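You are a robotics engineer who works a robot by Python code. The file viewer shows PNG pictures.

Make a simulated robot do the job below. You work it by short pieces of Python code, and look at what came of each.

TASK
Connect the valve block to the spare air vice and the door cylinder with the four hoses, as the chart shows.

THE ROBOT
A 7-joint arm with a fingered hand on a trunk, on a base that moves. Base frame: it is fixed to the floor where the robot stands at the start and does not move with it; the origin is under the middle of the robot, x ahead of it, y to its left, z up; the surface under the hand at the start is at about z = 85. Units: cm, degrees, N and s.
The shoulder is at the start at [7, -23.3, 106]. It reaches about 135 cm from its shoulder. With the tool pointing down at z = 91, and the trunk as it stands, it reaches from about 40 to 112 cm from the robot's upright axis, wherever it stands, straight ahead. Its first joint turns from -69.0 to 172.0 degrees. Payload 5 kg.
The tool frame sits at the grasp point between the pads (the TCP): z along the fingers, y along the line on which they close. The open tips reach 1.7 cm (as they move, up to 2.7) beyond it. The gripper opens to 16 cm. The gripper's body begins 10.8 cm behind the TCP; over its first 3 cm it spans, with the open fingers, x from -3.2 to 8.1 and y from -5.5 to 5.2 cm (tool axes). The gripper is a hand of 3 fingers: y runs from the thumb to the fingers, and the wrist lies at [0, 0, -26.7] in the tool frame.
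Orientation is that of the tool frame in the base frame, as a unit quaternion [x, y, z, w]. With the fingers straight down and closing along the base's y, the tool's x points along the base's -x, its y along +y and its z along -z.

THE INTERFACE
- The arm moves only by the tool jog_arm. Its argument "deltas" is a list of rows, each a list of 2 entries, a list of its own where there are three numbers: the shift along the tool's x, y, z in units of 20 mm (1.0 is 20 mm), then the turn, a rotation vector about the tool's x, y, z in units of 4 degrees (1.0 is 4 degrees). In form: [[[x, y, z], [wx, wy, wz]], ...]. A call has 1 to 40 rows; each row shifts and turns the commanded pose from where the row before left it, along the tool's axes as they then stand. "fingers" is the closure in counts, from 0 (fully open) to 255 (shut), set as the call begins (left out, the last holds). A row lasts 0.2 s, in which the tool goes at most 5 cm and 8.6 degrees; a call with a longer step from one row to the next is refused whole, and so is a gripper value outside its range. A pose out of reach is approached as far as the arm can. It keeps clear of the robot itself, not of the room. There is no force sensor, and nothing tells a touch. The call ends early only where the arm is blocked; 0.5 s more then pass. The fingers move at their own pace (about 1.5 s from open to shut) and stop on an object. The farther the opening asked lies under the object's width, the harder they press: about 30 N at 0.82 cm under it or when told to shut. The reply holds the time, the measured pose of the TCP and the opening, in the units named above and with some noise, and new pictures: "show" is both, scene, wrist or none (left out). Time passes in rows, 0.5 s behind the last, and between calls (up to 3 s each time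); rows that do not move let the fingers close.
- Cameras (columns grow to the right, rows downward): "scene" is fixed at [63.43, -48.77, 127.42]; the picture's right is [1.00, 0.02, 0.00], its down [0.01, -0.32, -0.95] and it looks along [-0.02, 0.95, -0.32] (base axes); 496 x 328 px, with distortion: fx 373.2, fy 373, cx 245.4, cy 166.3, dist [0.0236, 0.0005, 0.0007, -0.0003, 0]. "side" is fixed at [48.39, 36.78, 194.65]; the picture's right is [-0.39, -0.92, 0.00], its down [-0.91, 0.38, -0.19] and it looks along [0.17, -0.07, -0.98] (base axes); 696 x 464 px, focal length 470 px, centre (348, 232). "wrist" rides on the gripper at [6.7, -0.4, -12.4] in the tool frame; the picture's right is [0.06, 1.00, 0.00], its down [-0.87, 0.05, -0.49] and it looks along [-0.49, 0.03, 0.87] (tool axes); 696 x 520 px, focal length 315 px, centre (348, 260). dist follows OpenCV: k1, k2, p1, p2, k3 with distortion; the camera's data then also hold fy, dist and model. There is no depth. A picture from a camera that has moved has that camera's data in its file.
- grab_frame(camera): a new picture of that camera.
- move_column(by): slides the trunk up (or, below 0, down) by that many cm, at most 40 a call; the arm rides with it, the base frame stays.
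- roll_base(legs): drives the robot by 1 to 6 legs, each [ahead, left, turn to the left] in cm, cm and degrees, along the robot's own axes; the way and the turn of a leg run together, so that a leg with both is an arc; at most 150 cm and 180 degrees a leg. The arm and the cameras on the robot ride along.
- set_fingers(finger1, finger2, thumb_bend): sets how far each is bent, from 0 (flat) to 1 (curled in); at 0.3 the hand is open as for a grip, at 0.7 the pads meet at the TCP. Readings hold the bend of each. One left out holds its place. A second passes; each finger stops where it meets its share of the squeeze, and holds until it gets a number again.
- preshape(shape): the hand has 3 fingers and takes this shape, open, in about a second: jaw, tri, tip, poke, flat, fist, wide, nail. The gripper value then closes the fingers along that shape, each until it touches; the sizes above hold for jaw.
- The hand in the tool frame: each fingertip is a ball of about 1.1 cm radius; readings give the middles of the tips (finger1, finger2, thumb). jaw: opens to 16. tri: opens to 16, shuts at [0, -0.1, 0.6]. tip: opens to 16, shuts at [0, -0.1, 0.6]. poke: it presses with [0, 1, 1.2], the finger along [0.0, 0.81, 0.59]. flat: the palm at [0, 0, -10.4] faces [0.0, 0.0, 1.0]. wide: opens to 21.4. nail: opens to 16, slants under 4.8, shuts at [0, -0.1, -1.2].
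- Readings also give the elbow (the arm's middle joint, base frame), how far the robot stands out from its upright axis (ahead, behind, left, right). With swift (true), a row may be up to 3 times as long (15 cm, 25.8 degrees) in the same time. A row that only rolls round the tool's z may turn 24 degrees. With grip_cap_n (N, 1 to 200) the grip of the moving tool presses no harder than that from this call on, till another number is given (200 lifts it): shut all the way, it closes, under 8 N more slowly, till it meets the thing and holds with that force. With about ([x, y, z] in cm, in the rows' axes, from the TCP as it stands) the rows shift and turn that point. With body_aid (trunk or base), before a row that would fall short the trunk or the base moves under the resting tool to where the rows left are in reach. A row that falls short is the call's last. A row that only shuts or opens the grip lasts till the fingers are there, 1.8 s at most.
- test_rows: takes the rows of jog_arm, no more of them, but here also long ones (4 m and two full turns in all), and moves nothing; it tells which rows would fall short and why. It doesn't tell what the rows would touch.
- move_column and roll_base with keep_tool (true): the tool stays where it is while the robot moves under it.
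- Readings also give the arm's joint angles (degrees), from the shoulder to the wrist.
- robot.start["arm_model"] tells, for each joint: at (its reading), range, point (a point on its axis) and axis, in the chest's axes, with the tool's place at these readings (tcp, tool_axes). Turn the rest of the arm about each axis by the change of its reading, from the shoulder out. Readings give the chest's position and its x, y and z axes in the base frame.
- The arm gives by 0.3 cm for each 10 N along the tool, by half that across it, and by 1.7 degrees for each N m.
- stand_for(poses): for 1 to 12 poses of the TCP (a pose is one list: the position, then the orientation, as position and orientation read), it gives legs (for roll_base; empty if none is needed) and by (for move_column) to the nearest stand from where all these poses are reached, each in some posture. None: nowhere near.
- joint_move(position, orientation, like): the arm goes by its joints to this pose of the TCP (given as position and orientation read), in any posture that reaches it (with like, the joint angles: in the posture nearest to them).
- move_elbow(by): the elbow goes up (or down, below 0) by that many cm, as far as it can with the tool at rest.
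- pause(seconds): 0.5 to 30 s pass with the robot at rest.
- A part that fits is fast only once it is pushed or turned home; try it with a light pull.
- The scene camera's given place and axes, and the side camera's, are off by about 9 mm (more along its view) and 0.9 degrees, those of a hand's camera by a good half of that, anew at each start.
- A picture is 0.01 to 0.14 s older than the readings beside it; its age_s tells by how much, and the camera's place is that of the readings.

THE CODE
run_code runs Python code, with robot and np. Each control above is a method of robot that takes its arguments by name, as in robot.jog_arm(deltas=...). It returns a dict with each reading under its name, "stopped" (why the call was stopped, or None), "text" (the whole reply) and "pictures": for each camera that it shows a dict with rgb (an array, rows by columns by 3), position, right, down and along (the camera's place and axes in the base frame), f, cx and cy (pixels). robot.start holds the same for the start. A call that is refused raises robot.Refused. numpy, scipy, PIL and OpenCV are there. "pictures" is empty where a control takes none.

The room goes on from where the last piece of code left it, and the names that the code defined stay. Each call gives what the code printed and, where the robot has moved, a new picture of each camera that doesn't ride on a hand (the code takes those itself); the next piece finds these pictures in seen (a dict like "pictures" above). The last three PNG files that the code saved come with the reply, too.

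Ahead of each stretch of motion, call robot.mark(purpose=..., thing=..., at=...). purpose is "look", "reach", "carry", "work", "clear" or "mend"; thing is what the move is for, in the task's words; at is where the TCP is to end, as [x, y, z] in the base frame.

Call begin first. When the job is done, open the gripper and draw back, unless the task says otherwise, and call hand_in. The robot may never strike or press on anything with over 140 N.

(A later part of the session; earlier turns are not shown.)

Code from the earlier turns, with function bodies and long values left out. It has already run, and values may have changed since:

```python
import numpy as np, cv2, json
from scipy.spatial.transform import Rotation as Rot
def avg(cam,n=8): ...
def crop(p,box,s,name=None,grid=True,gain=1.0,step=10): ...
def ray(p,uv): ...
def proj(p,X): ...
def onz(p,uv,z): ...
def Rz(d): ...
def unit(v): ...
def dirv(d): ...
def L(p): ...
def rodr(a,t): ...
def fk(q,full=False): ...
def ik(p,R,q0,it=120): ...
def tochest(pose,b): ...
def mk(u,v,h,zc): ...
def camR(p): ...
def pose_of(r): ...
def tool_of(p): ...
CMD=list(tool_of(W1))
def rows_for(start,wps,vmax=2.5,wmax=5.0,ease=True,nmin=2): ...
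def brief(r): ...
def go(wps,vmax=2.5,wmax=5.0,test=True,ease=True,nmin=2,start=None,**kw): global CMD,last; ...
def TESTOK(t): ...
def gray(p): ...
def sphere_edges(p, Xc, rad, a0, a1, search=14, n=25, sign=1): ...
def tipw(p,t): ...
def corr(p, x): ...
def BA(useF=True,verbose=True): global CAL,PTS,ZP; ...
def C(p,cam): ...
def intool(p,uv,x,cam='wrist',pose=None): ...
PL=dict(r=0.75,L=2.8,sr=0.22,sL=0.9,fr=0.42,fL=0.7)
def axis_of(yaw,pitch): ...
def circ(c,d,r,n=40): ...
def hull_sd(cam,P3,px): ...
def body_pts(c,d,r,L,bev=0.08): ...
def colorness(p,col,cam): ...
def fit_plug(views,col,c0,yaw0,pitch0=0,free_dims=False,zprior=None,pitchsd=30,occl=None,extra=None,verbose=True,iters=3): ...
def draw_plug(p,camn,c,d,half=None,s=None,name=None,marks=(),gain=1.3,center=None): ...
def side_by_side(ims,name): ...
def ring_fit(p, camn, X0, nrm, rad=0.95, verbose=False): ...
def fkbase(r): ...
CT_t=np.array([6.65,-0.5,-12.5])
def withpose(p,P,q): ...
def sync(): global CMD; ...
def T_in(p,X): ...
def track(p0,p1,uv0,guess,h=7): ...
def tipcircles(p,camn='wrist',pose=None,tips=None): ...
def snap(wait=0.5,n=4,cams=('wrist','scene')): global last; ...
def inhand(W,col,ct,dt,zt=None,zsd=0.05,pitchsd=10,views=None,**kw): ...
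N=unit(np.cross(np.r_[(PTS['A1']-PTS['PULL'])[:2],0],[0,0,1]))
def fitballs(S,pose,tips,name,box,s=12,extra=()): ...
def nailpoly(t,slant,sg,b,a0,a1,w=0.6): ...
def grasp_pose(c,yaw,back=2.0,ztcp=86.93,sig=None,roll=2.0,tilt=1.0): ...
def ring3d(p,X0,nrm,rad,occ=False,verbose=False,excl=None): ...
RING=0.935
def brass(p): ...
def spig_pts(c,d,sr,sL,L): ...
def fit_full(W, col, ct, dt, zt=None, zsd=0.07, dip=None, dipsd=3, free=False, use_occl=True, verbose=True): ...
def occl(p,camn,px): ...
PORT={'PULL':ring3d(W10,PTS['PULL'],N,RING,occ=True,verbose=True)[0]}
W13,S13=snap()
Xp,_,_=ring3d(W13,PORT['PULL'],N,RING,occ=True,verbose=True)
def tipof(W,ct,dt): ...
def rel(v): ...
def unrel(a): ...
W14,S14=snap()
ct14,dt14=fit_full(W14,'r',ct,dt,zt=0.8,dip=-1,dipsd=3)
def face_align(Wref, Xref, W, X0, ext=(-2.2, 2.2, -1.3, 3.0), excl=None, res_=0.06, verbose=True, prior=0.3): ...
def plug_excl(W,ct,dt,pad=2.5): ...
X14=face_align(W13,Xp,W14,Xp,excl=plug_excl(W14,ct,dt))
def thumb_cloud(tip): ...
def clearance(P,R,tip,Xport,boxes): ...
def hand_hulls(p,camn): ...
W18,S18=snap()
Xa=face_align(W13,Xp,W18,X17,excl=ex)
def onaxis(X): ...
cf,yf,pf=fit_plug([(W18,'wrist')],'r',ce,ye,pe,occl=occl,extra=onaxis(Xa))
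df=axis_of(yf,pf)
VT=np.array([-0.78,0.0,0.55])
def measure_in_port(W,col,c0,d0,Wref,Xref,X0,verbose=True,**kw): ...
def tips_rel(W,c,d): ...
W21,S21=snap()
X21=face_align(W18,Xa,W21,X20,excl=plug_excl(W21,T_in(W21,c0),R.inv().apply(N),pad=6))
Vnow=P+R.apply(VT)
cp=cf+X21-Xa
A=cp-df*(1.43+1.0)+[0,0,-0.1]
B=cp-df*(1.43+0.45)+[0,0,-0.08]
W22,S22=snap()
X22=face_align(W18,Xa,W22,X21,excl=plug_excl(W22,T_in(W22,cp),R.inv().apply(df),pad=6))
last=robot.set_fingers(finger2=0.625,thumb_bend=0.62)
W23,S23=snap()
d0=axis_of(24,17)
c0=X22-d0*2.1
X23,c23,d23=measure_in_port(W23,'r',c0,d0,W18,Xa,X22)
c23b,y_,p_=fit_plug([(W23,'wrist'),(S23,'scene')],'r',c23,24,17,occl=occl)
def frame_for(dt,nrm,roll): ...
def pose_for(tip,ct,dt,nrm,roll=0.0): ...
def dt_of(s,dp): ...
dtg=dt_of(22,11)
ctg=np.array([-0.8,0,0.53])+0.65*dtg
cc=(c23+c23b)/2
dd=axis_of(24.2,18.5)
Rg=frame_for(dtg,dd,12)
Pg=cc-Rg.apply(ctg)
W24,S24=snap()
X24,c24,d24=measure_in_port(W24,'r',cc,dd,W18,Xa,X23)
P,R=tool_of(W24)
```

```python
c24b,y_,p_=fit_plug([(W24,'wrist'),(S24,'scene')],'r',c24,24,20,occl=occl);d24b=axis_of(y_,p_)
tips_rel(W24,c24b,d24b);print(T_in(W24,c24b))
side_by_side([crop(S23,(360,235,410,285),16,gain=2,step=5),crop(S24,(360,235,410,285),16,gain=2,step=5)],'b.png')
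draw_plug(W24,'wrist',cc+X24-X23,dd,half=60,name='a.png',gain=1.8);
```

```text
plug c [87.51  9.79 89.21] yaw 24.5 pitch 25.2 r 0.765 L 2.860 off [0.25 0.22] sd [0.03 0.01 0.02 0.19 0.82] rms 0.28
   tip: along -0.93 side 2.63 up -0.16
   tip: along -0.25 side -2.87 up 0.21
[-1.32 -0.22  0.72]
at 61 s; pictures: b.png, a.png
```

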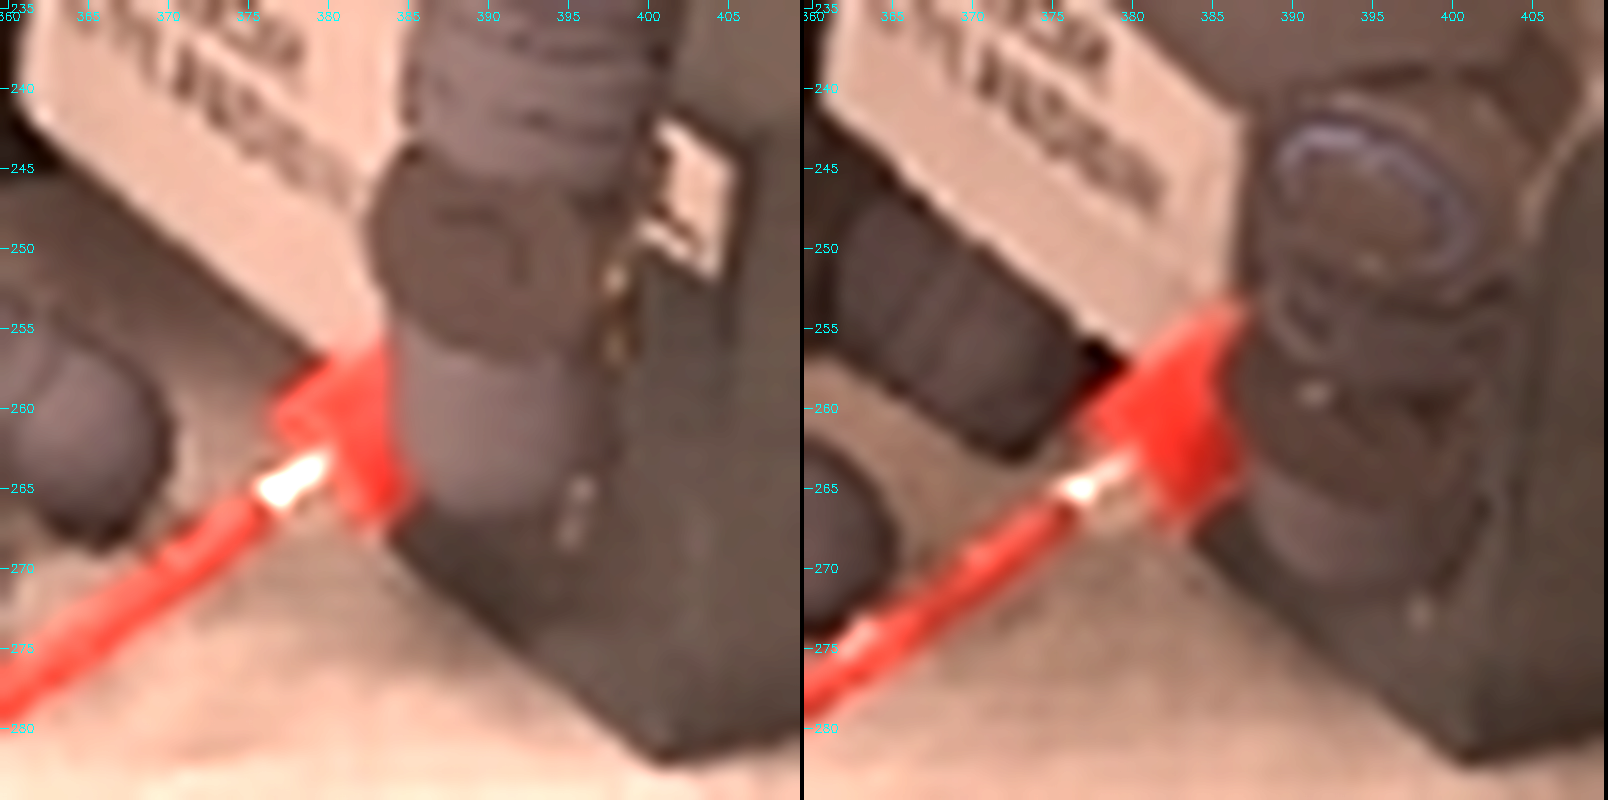

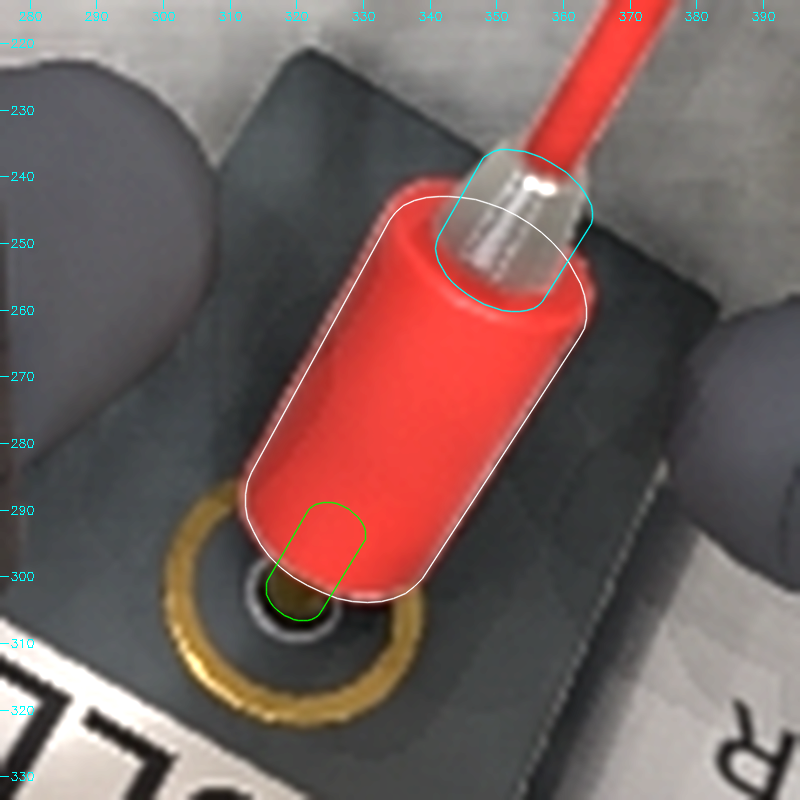

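```python
last=robot.set_fingers(finger2=0.66,thumb_bend=0.66);brief(last)
last=robot.set_fingers(finger2=0.72,thumb_bend=0.70);brief(last)
W25,S25=snap();brief(last)
ct25,dt25=fit_full(W25,'r',np.array([-1.35,-0.3,0.6]),dt_of(27,8),zt=0.6,zsd=0.1,dipsd=3)
P,R=tool_of(W25)
draw_plug(W25,'wrist',P+R.apply(ct25),R.apply(dt25),marks=tipcircles(W25),half=70,name='a.png',gain=1.8);
side_by_side([crop(S24,(360,235,410,285),16,gain=2,step=5),crop(S25,(360,235,410,285),16,gain=2,step=5)],'b.png')
```

```text
t 61.4 pos [86.24, 9.03, 89.25] w 4.34 bend [0.57, 0.66, 0.66] tips [[1.5, 3.62, 0.62], [-1.53, 1.9, 0.62], [0.04, -2.04, 0.52]] q [99.7, 55.2, -123.2, 109.9, -49.4, -32.0, 16.3] stopped None
t 62.6 pos [86.24, 9.01, 89.26] w 3.39 bend [0.57, 0.66, 0.71] tips [[1.5, 3.62, 0.62], [-1.54, 1.73, 0.62], [-0.11, -1.01, 0.35]] q [99.7, 55.2, -123.2, 109.9, -49.4, -32.0, 16.2] stopped None
t 63.2 pos [86.24, 9.03, 89.25] w 3.33 bend [0.57, 0.66, 0.71] tips [[1.5, 3.62, 0.62], [-1.45, 1.79, 0.78], [-0.03, -0.87, 0.27]] q [99.7, 55.2, -123.2, 109.9, -49.4, -32.0, 16.3] stopped None
  in tool [-1.07  0.18  0.47] skew 29.8 dip 6.0 tip [-3.04 -0.95  0.71] spig [0.25 0.86] sd [0.04 0.01 0.07 0.47 0.8 ] rms 0.27
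at 63 s; pictures: scene, side, a.png, b.png
```

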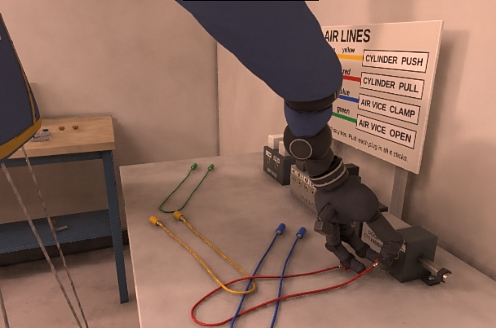

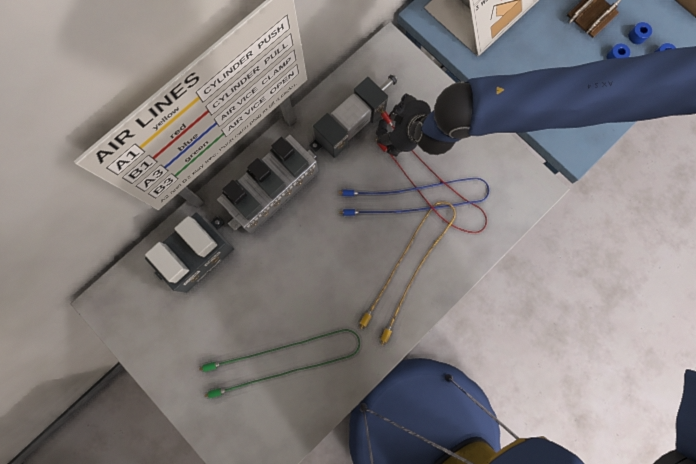

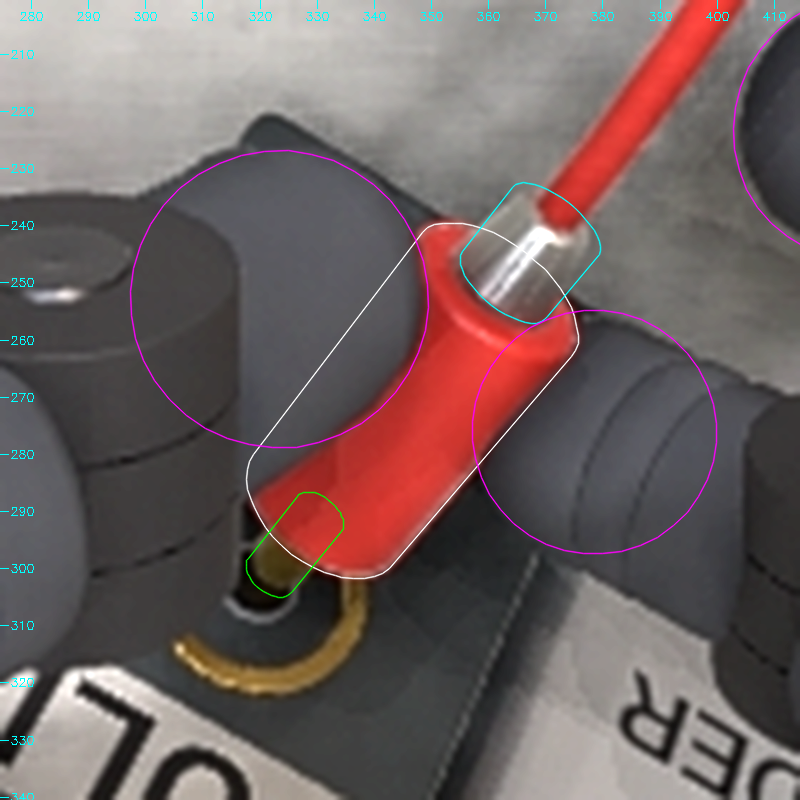

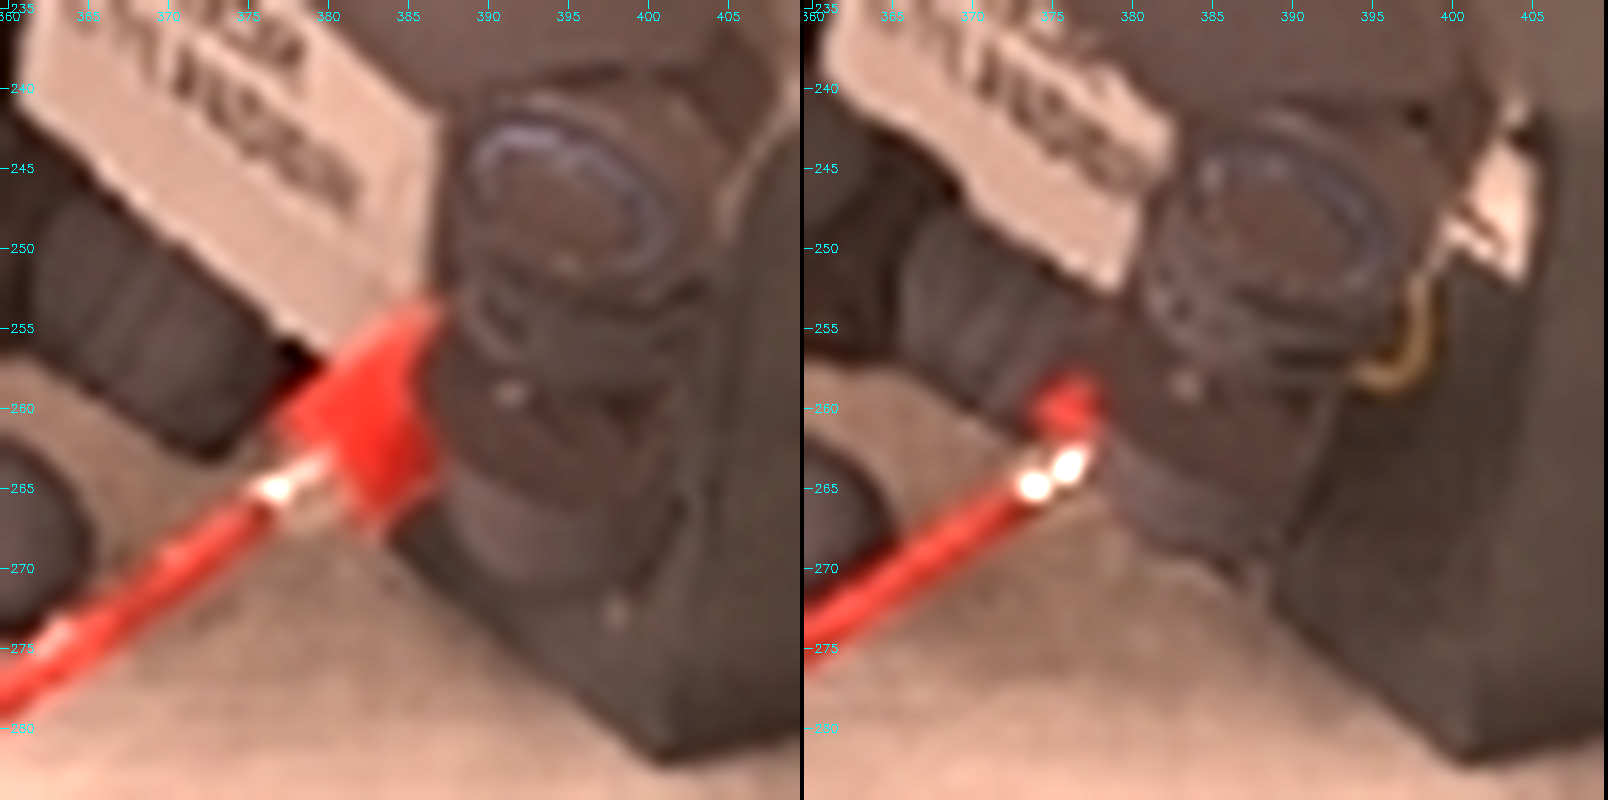

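```python
ct,dt=ct25,unit(dt25+dt_of(29.8,8))
X25=face_align(W24,X24,W25,X24,excl=plug_excl(W25,ct,dt)) if W24.setdefault('excl',plug_excl(W24,T_in(W24,c24),tool_of(W24)[1].inv().apply(d24),pad=4)) else None
print(rel(X25-tipof(W25,ct,dt)))
sync();P,R=CMD
tp=pose_for(X25-0.55*N,ct,dt,N,roll=15)
print(clearance(*pose_for(X25+0.95*N,ct,dt,N,roll=15),[0,-0.87,0.3],X25,[(0,3.3)]))
robot.mark(purpose='work',thing='red hose plug into CYLINDER PULL',at=[float(v) for v in tp[0]+1.5*N])
r=go([(P-R.apply(dt)*0.4,R),tp],vmax=0.5,wmax=4)
W26,S26=snap();brief(last)
ct26,dt26=fit_full(W26,'r',ct,dt,zt=ct[2],zsd=0.1,dipsd=3)
X26=face_align(W13,Xp,W26,X25,excl=plug_excl(W26,ct26,dt26));P,R=tool_of(W26)
print('port-tip',rel(X26-tipof(W26,ct26,dt26)),rel(X26-tipof(W26,ct,dt)),'dir',rel(R.apply(dt26)))
draw_plug(W26,'wrist',P+R.apply(ct26),R.apply(dt26),marks=[circ(X26,N,0.29),circ(X26,N,RING)],half=60,name='a.png',gain=1.8);
draw_plug(S26,'scene',P+R.apply(ct26),R.apply(dt26),marks=[circ(X26,N,RING)],half=30,name='b.png',gain=2);
```

```text
face X [89.43 10.69 90.03] n 2620 corr 0.99
[ 0.44 -0.   -0.07]
{'distal': 0.3, 'dipdisc': -0.13, 'middle': 0.11, 'pipdisc': 2.29, 'prox': 2.36}
t 65.4 pos [86.18, 8.71, 90.73] w 3.28 bend [0.57, 0.66, 0.71] tips [[1.5, 3.62, 0.62], [-1.45, 1.79, 0.78], [-0.03, -0.87, 0.27]] q [102.8, 43.2, -123.2, 97.0, -70.4, -9.4, 15.6] stopped None
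   err [ 0.04 -0.13  0.17] [ 0.18  0.07 -0.11]
t 65.9 pos [86.2, 8.75, 90.75] w 3.28 bend [0.57, 0.66, 0.71] tips [[1.5, 3.62, 0.62], [-1.45, 1.79, 0.78], [-0.03, -0.87, 0.27]] q [102.8, 43.2, -123.3, 97.0, -70.4, -9.4, 15.6] stopped None
  in tool [-1.05  0.17  0.47] skew 27.9 dip 7.9 tip [-3.06 -0.89  0.78] spig [0.25 0.86] sd [0.04 0.01 0.07 0.43 0.73] rms 0.65
  face X [89.44 10.66 90.21] n 2753 corr 0.99
port-tip [0.54 0.03 0.04] [ 0.53  0.08 -0.01] dir [ 1.    0.03 -0.02]
at 66 s; pictures: scene, side, a.png, b.png
```

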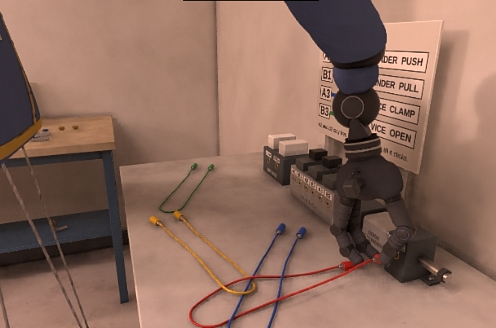

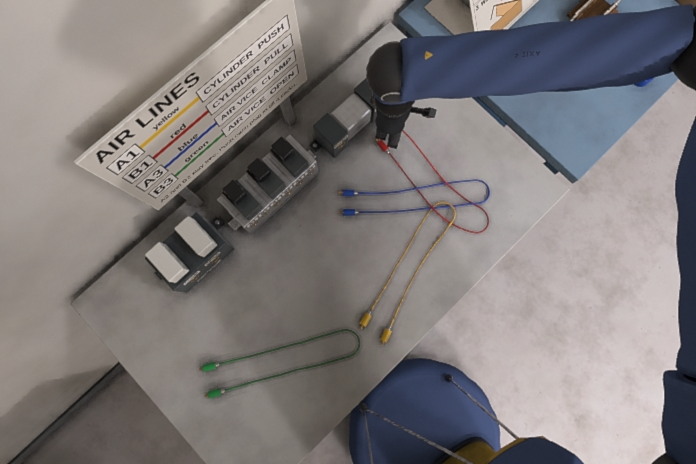

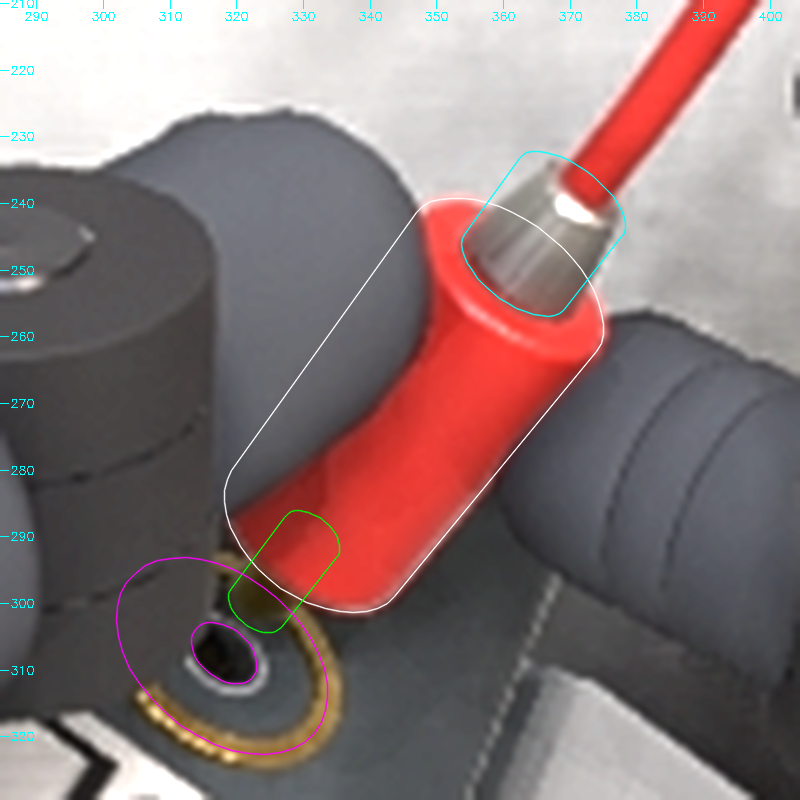

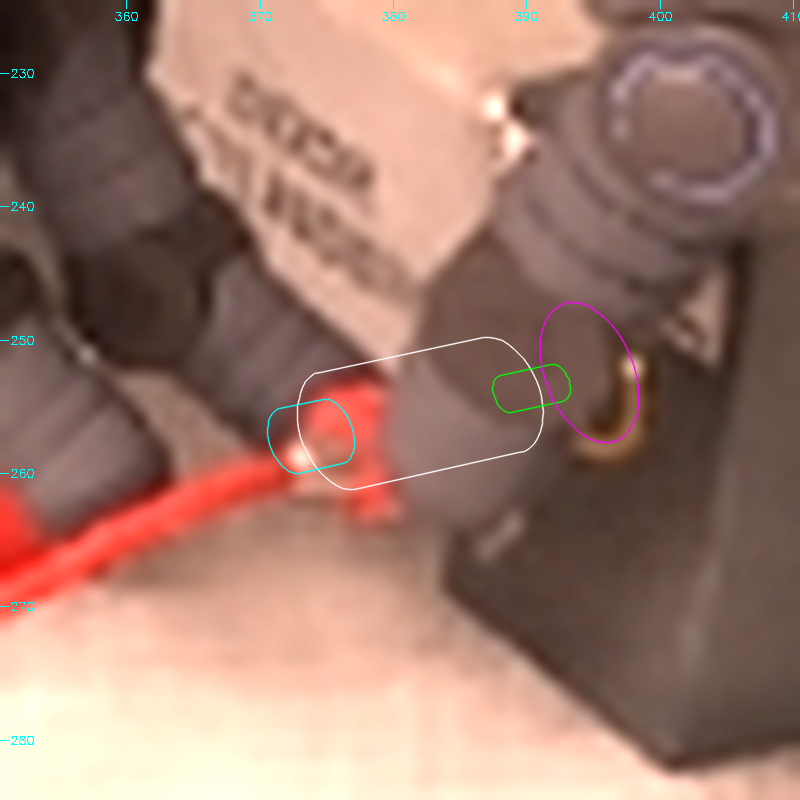

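```python
SUV={'PULL':np.array([394.55,252.45])}
def scene_tied(S,X,uv):
    cam=C(S,'scene');o,d=ray(cam,uv);Xr=o+d*((X-o)@d);q=dict(S);q['position']=np.array(S['position'])+(X-Xr);return q
St=scene_tied(S26,X26,SUV['PULL']);print(rel(St['position']-S26['position']))
c26,y26,p26=fit_plug([(W26,'wrist'),(St,'scene')],'r',P+R.apply(ct26),21,0,occl=occl);d26=axis_of(y26,p26)
print('port-tip',rel(X26-(c26+d26*2.29)),T_in(W26,c26))
side_by_side([draw_plug(St,'scene',c26,d26,marks=[circ(X26,N,RING)],half=20,gain=2),draw_plug(W26,'wrist',c26,d26,marks=[circ(X26,N,0.29),circ(X26,N,RING)],half=50,gain=2.2)],'a.png')
St=scene_tied(S14,X14,SUV['PULL']);P14,R14=tool_of(W14)
c_,y_,p_=fit_plug([(W14,'wrist'),(St,'scene')],'r',P14+R14.apply(ct14),21,0,occl=occl);print('first try: port-tip',rel(X14-(c_+axis_of(y_,p_)*2.29)))
St=scene_tied(S13,Xp,SUV['PULL']);P14,R14=tool_of(W13)
c_,y_,p_=fit_plug([(W13,'wrist'),(St,'scene')],'r',P14+R14.apply(ct14),21,0,occl=occl);print('first try far: port-tip',rel(Xp-(c_+axis_of(y_,p_)*2.29)))
```

```text
[ 0.01 -0.    0.01]
plug c [86.96  9.66 89.95] yaw 21.2 pitch 4.8 r 0.765 L 2.860 off [0.18 0.55] sd [0.02 0.01 0.03 0.53 1.42] rms 0.35
port-tip [0.39 0.03 0.07] [-1.21  0.2   0.75]
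plug c [87.03  9.75 89.7 ] yaw 21.0 pitch 6.1 r 0.765 L 2.860 off [0.21 0.67] sd [0.01 0.01 0.02 0.42 1.42] rms 0.38
first try: port-tip [ 0.37 -0.03  0.05]
plug c [85.4   8.52 90.01] yaw 20.9 pitch 8.1 r 0.765 L 2.860 off [0.19 0.61] sd [0.01 0.01 0.03 0.41 1.47] rms 0.35
first try far: port-tip [ 2.2   0.5  -0.22]
at 66 s; pictures: a.png
```

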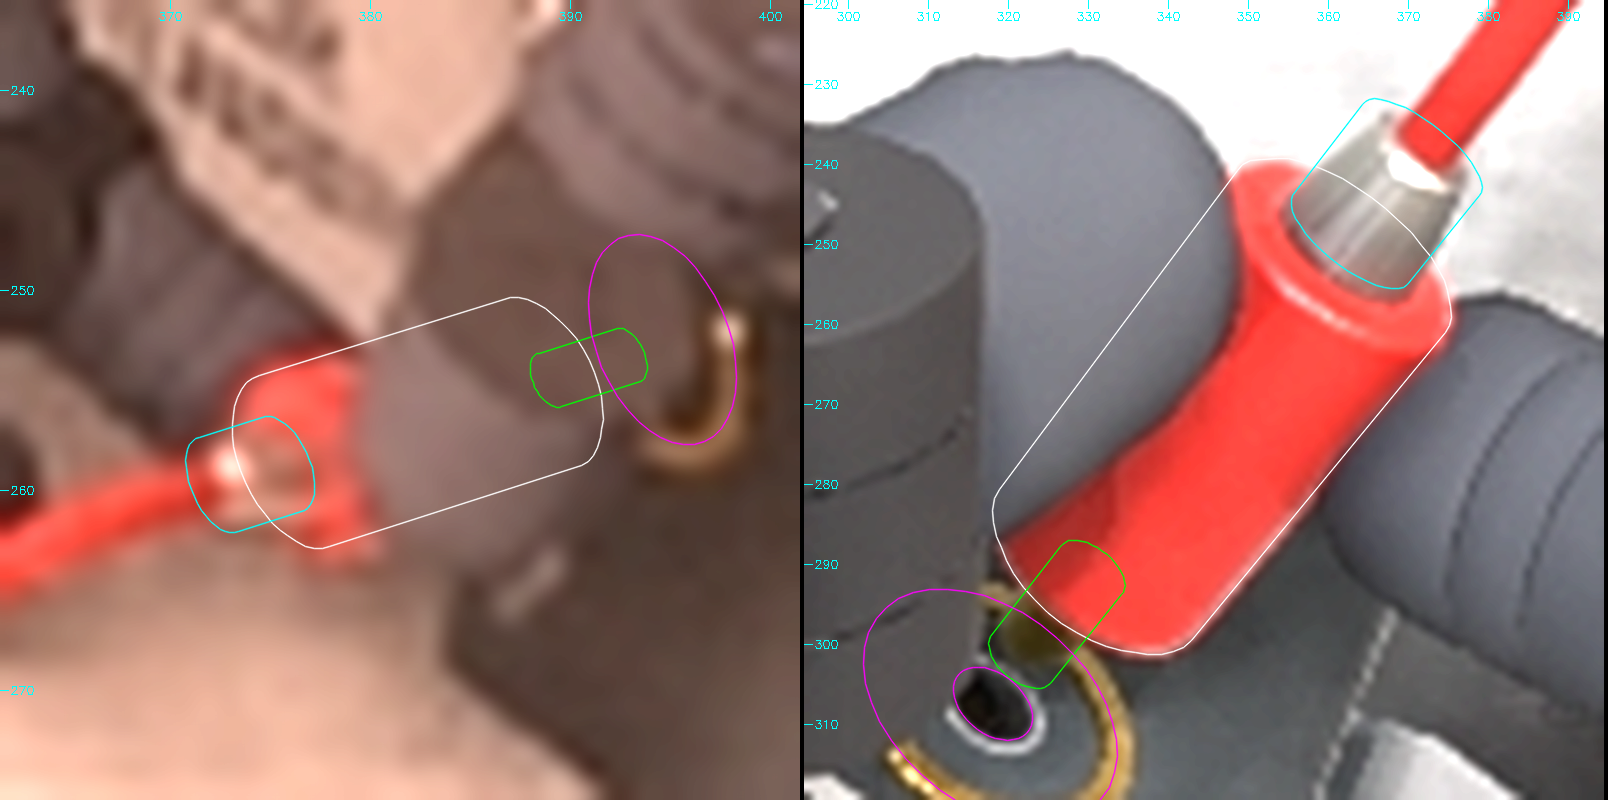

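```python
def status(W,S,col,ct,dt,Wref,Xref,X0,key=None,name='a.png',**kw):
    P,R=tool_of(W)
    X=face_align(Wref,Xref,W,X0,excl=plug_excl(W,ct,dt,pad=5),**kw)
    c2,d2=fit_full(W,col,ct,dt,zt=ct[2],zsd=0.05,dipsd=2)
    print('  port-tip: grasp as before',rel(X-tipof(W,ct,dt)),' refit',rel(X-tipof(W,c2,d2)))
    draw_plug(W,'wrist',P+R.apply(ct),R.apply(dt),marks=[circ(X,N,0.29),circ(X,N,RING)],half=60,name=name,gain=1.9)
    return X
ct,dt=ct26,dt26
r=go([(CMD[0]+unrel([0.15,0.03,0.06]),CMD[1]),(CMD[0]+unrel([1.1,0.03,0.06]),CMD[1])],vmax=0.3,ease=False)
W27,S27=snap();brief(last)
X27=status(W27,S27,'r',ct,dt,W13,Xp,X26)
side_by_side([crop(S26,(360,225,420,285),14,gain=2),crop(S27,(360,225,420,285),14,gain=2)],'b.png')
```

```text
t 67.2 pos [87.03, 9.22, 90.56] w 4.59 bend [0.57, 0.72, 0.69] tips [[1.5, 3.62, 0.62], [-1.46, 0.61, 0.26], [-0.03, -2.18, 0.84]] q [102.3, 42.3, -123.0, 95.4, -70.4, -8.7, 14.9] stopped None
   err [-0.13 -0.03 -0.06] [ 0.03  0.4  -0.05]
t 67.8 pos [87.05, 9.29, 90.59] w 3.5 bend [0.57, 0.72, 0.7] tips [[1.5, 3.62, 0.62], [-1.54, 0.68, 0.3], [0.06, -1.08, 0.39]] q [102.4, 42.4, -123.0, 95.5, -70.3, -8.9, 14.9] stopped None
  face X [89.4  10.78 89.98] n 1875 corr 0.98
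  in tool [-0.13 -0.78  0.58] skew 30.7 dip 5.3 tip [-2.09 -1.94  0.8 ] spig [0.24 0.86] sd [0.02 0.02 0.05 1.21 1.87] rms 0.76
  port-tip: grasp as before [-0.44 -0.05 -0.04]  refit [-0.13  1.31 -0.34]
at 69 s; pictures: scene, side, a.png, b.png
```

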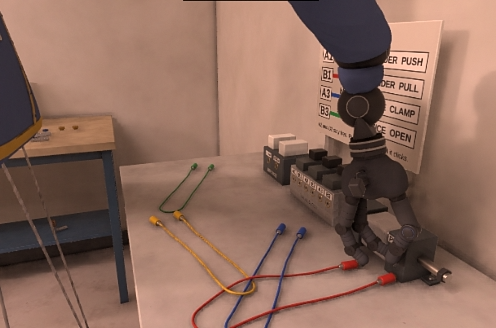

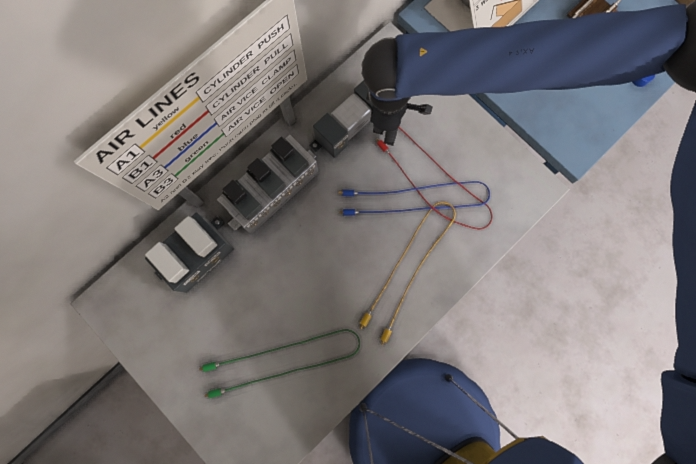

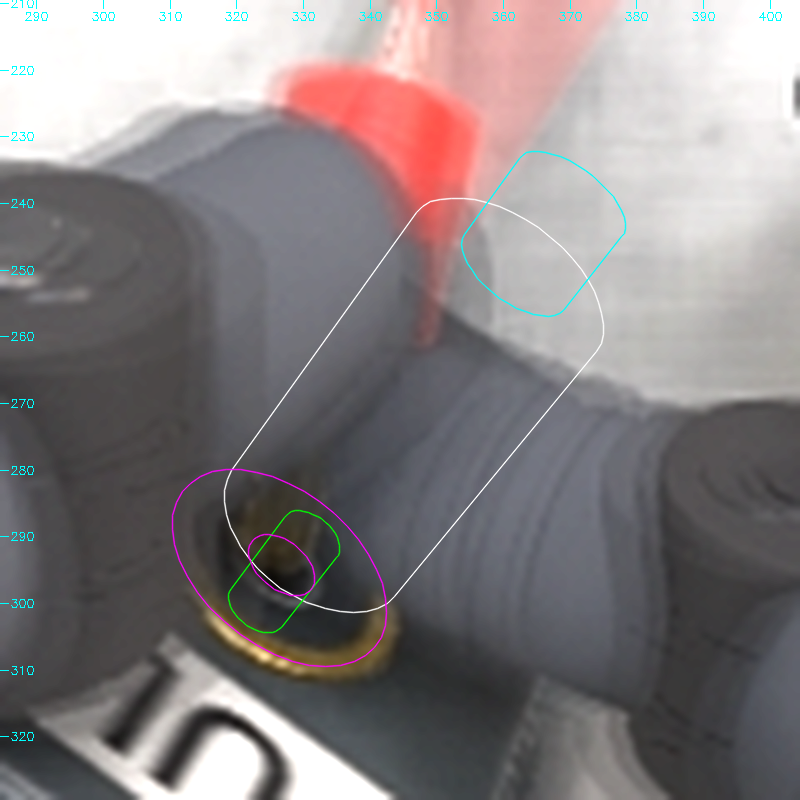

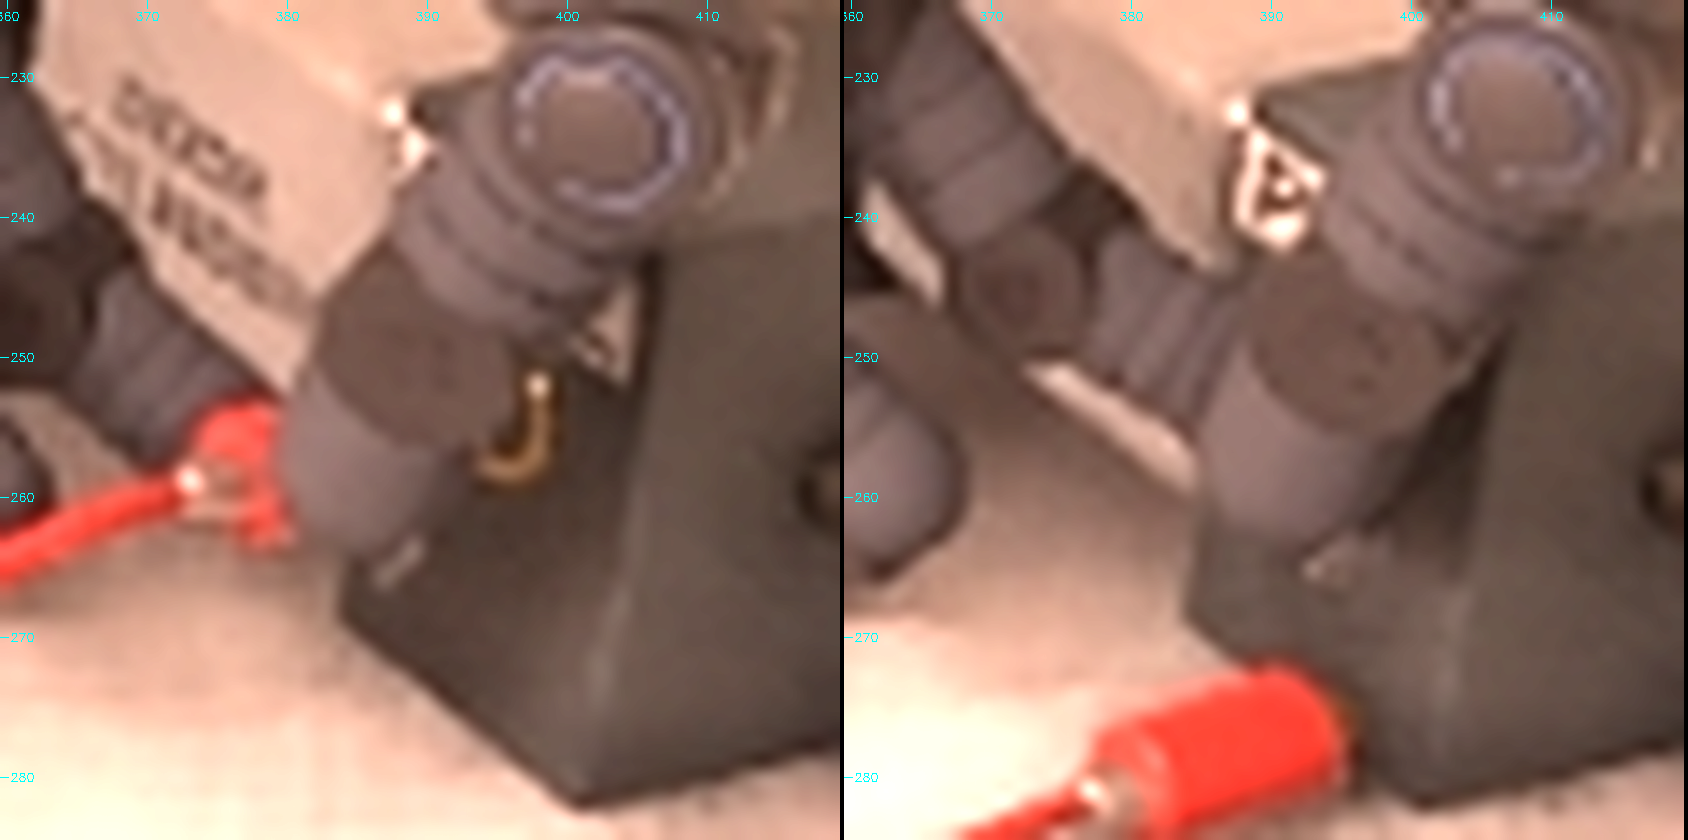

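```python
S28=avg('scene',4)
cs,ys,ps=fit_plug([(S28,'scene')],'r',onz(C(S28,'scene'),(386,277.7),85.98),21,zprior=(85.98,0.01),pitchsd=0.5)
print(rel(cs-PORT['PULL']))
sync()
SG,LEAN=-22.0,30.0
def grasp2(c,yaw,back=2.1,sg=None,lean=None,roll=0.0,delta=0.5):
    dtg=dt_of(SG if sg is None else sg,LEAN if lean is None else lean);R=frame_for(dtg,dirv(yaw),roll)
    pin=np.array([0.72,-0.05,0.57]);pw=np.array(c)-dirv(yaw)*(back-PL['L']/2)+[0,0,delta]
    return pw-R.apply(pin),R
gp=grasp2(cs,ys);print(gp[0],[rel(gp[1].apply(t)) for t in ([1.5,1.6,.62],[0,-1.75,.5],CT_t)])
robot.mark(purpose='mend',thing='red hose plug',at=[float(v) for v in gp[0]])
hov=(gp[0]+[0,0,5.0]-2.5*N,gp[1])
r=go([(CMD[0]-2.0*N+[0,0,0.8],CMD[1]),hov],vmax=1.5,wmax=6)
last=robot.set_fingers(finger1=0.61,thumb_bend=0.5);brief(last)
last=robot.set_fingers(finger2=1.0);brief(last)
W29,S29=snap(1.0);brief(last)
crop(W29,(0,100,696,520),1.9,'a.png',gain=1.5,step=50)
cc=proj(S29,CMD[0]); crop(S29,(cc[0]-90,cc[1]-80,cc[0]+60,cc[1]+50),7,'b.png',gain=1.8)
```

```text
plug c [87.81  8.87 85.98] yaw 26.6 pitch -0.1 r 0.765 L 2.860 off [0.18] sd [0.04 0.03 0.01 1.51 0.49] rms 0.18
[-2.15 -1.15 -4.19]
[87.58  8.51 87.32] [array([-0.59,  2.  , -0.93]), array([-0.15, -1.65, -0.76]), array([-11.9 ,   0.79,   7.65])]
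t 71.7 pos [85.35, 7.61, 92.46] w 3.64 bend [0.57, 0.74, 0.69] tips [[1.5, 3.62, 0.62], [-1.55, 0.16, 0.15], [-0.01, -1.16, 0.42]] q [98.1, 65.1, -115.4, 110.2, -45.4, -18.3, 48.4] stopped None
   err [ 0.1  -0.02  0.14] [-0.14 -0.12 -0.18]
t 72.8 pos [85.32, 7.62, 92.44] w 6.71 bend [0.61, 0.75, 0.5] tips [[1.54, 2.93, 0.56], [-1.57, -0.11, 0.03], [0.0, -5.27, 0.52]] q [98.0, 65.2, -115.4, 110.3, -45.2, -18.3, 48.3] stopped None
t 74.0 pos [85.32, 7.62, 92.44] w 6.67 bend [0.61, 0.9, 0.42] tips [[1.54, 2.93, 0.56], [-1.53, -2.45, -2.88], [0.0, -5.27, 0.52]] q [98.0, 65.2, -115.4, 110.3, -45.2, -18.3, 48.2] stopped None
t 75.0 pos [85.32, 7.62, 92.44] w 5.63 bend [0.61, 0.99, 0.43] tips [[1.54, 2.93, 0.56], [-1.52, -2.59, -5.08], [-0.03, -4.13, -0.12]] q [98.0, 65.2, -115.4, 110.3, -45.2, -18.3, 48.3] stopped None
at 75 s; pictures: scene, side, a.png, b.png
```

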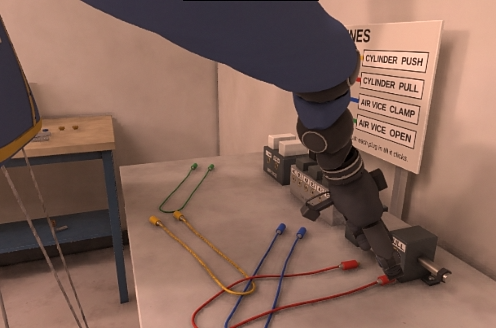

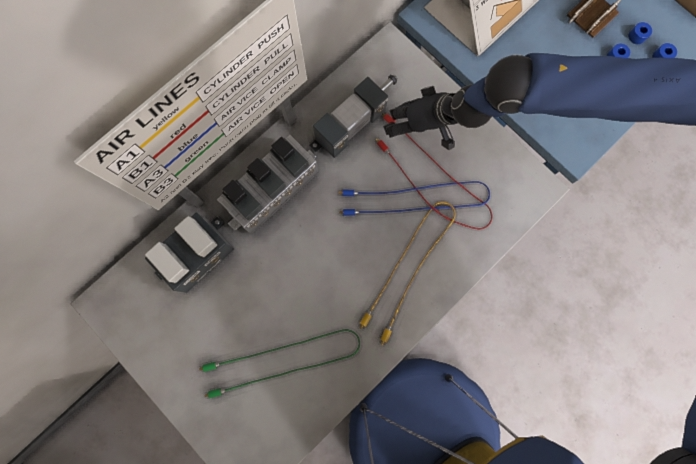

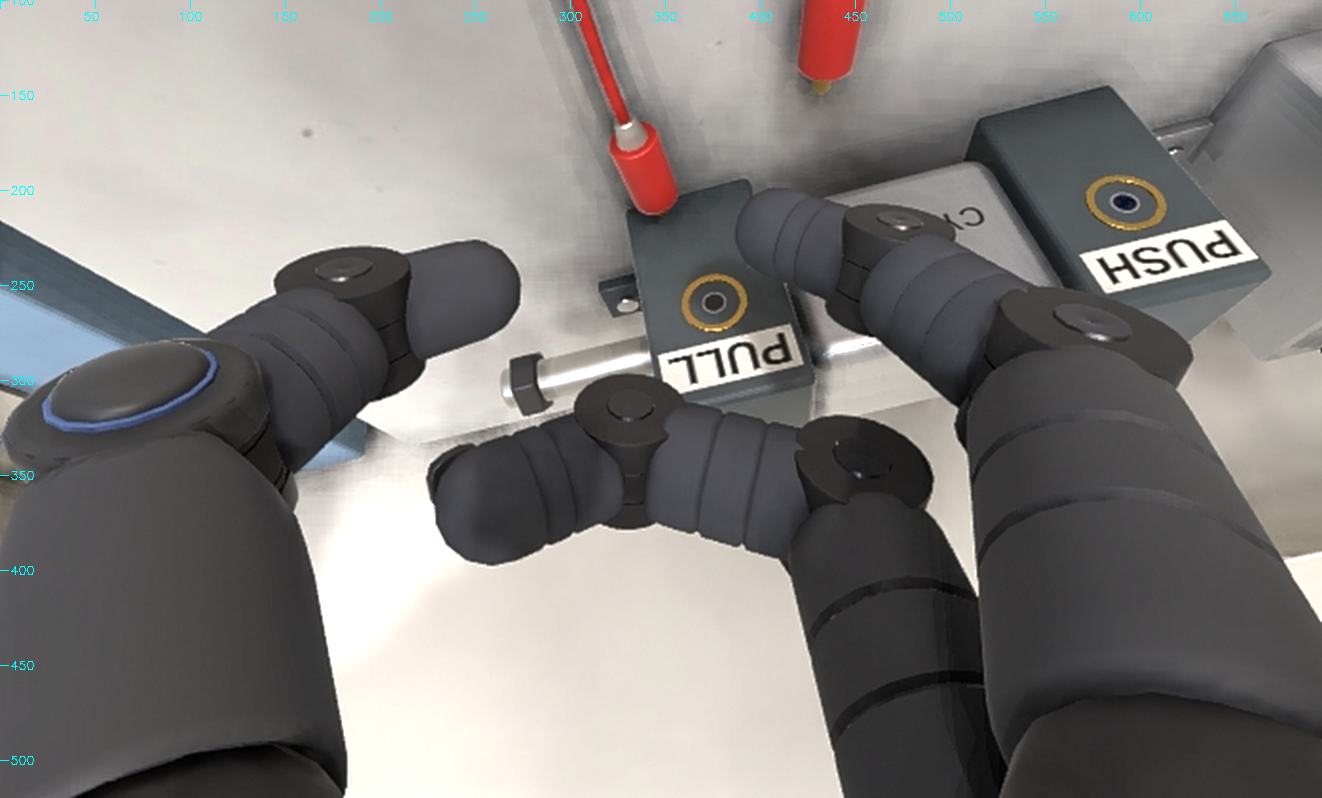

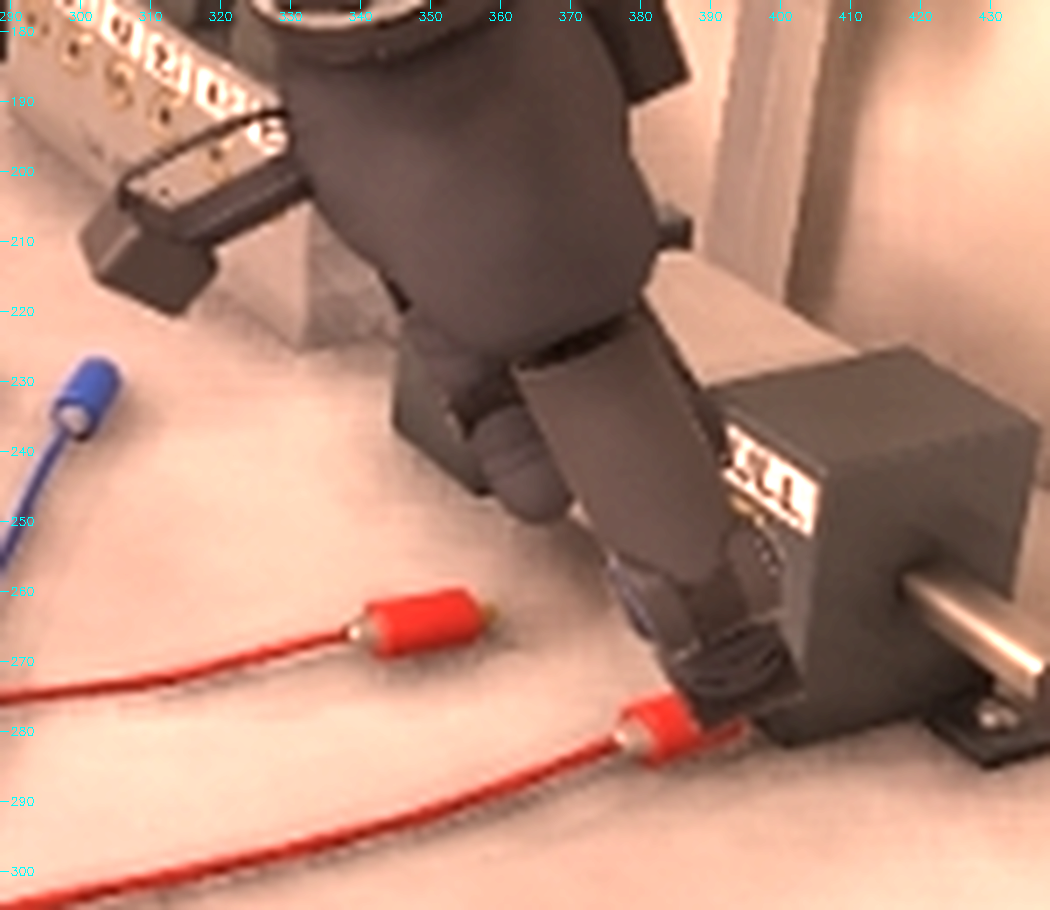

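```python
last=robot.set_fingers(finger1=0.625,thumb_bend=0.64);brief(last)
W30,S30=snap(1.0);brief(last)
crop(W30,(100,120,620,450),2.4,'a.png',gain=1.6,step=50)
print('f2 DIP',intool(W30,(332,313),-0.4),'PIP',intool(W30,(453,340),-0.3))
```

```text
t 75.9 pos [85.32, 7.63, 92.44] w 2.98 bend [0.62, 1.0, 0.65] tips [[1.5, 2.74, 0.55], [-1.59, -2.43, -5.25], [-0.05, -1.48, -0.3]] q [98.0, 65.2, -115.4, 110.3, -45.2, -18.3, 48.2] stopped None
t 76.9 pos [85.32, 7.62, 92.44] w 3.09 bend [0.62, 1.0, 0.65] tips [[1.5, 2.74, 0.55], [-1.59, -2.43, -5.25], [-0.02, -1.47, -0.31]] q [98.0, 65.2, -115.4, 110.3, -45.2, -18.3, 48.2] stopped None
f2 DIP [-0.4  -0.32 -3.49] PIP [-0.3   3.58 -4.74]
at 77 s; pictures: scene, side, a.png
```

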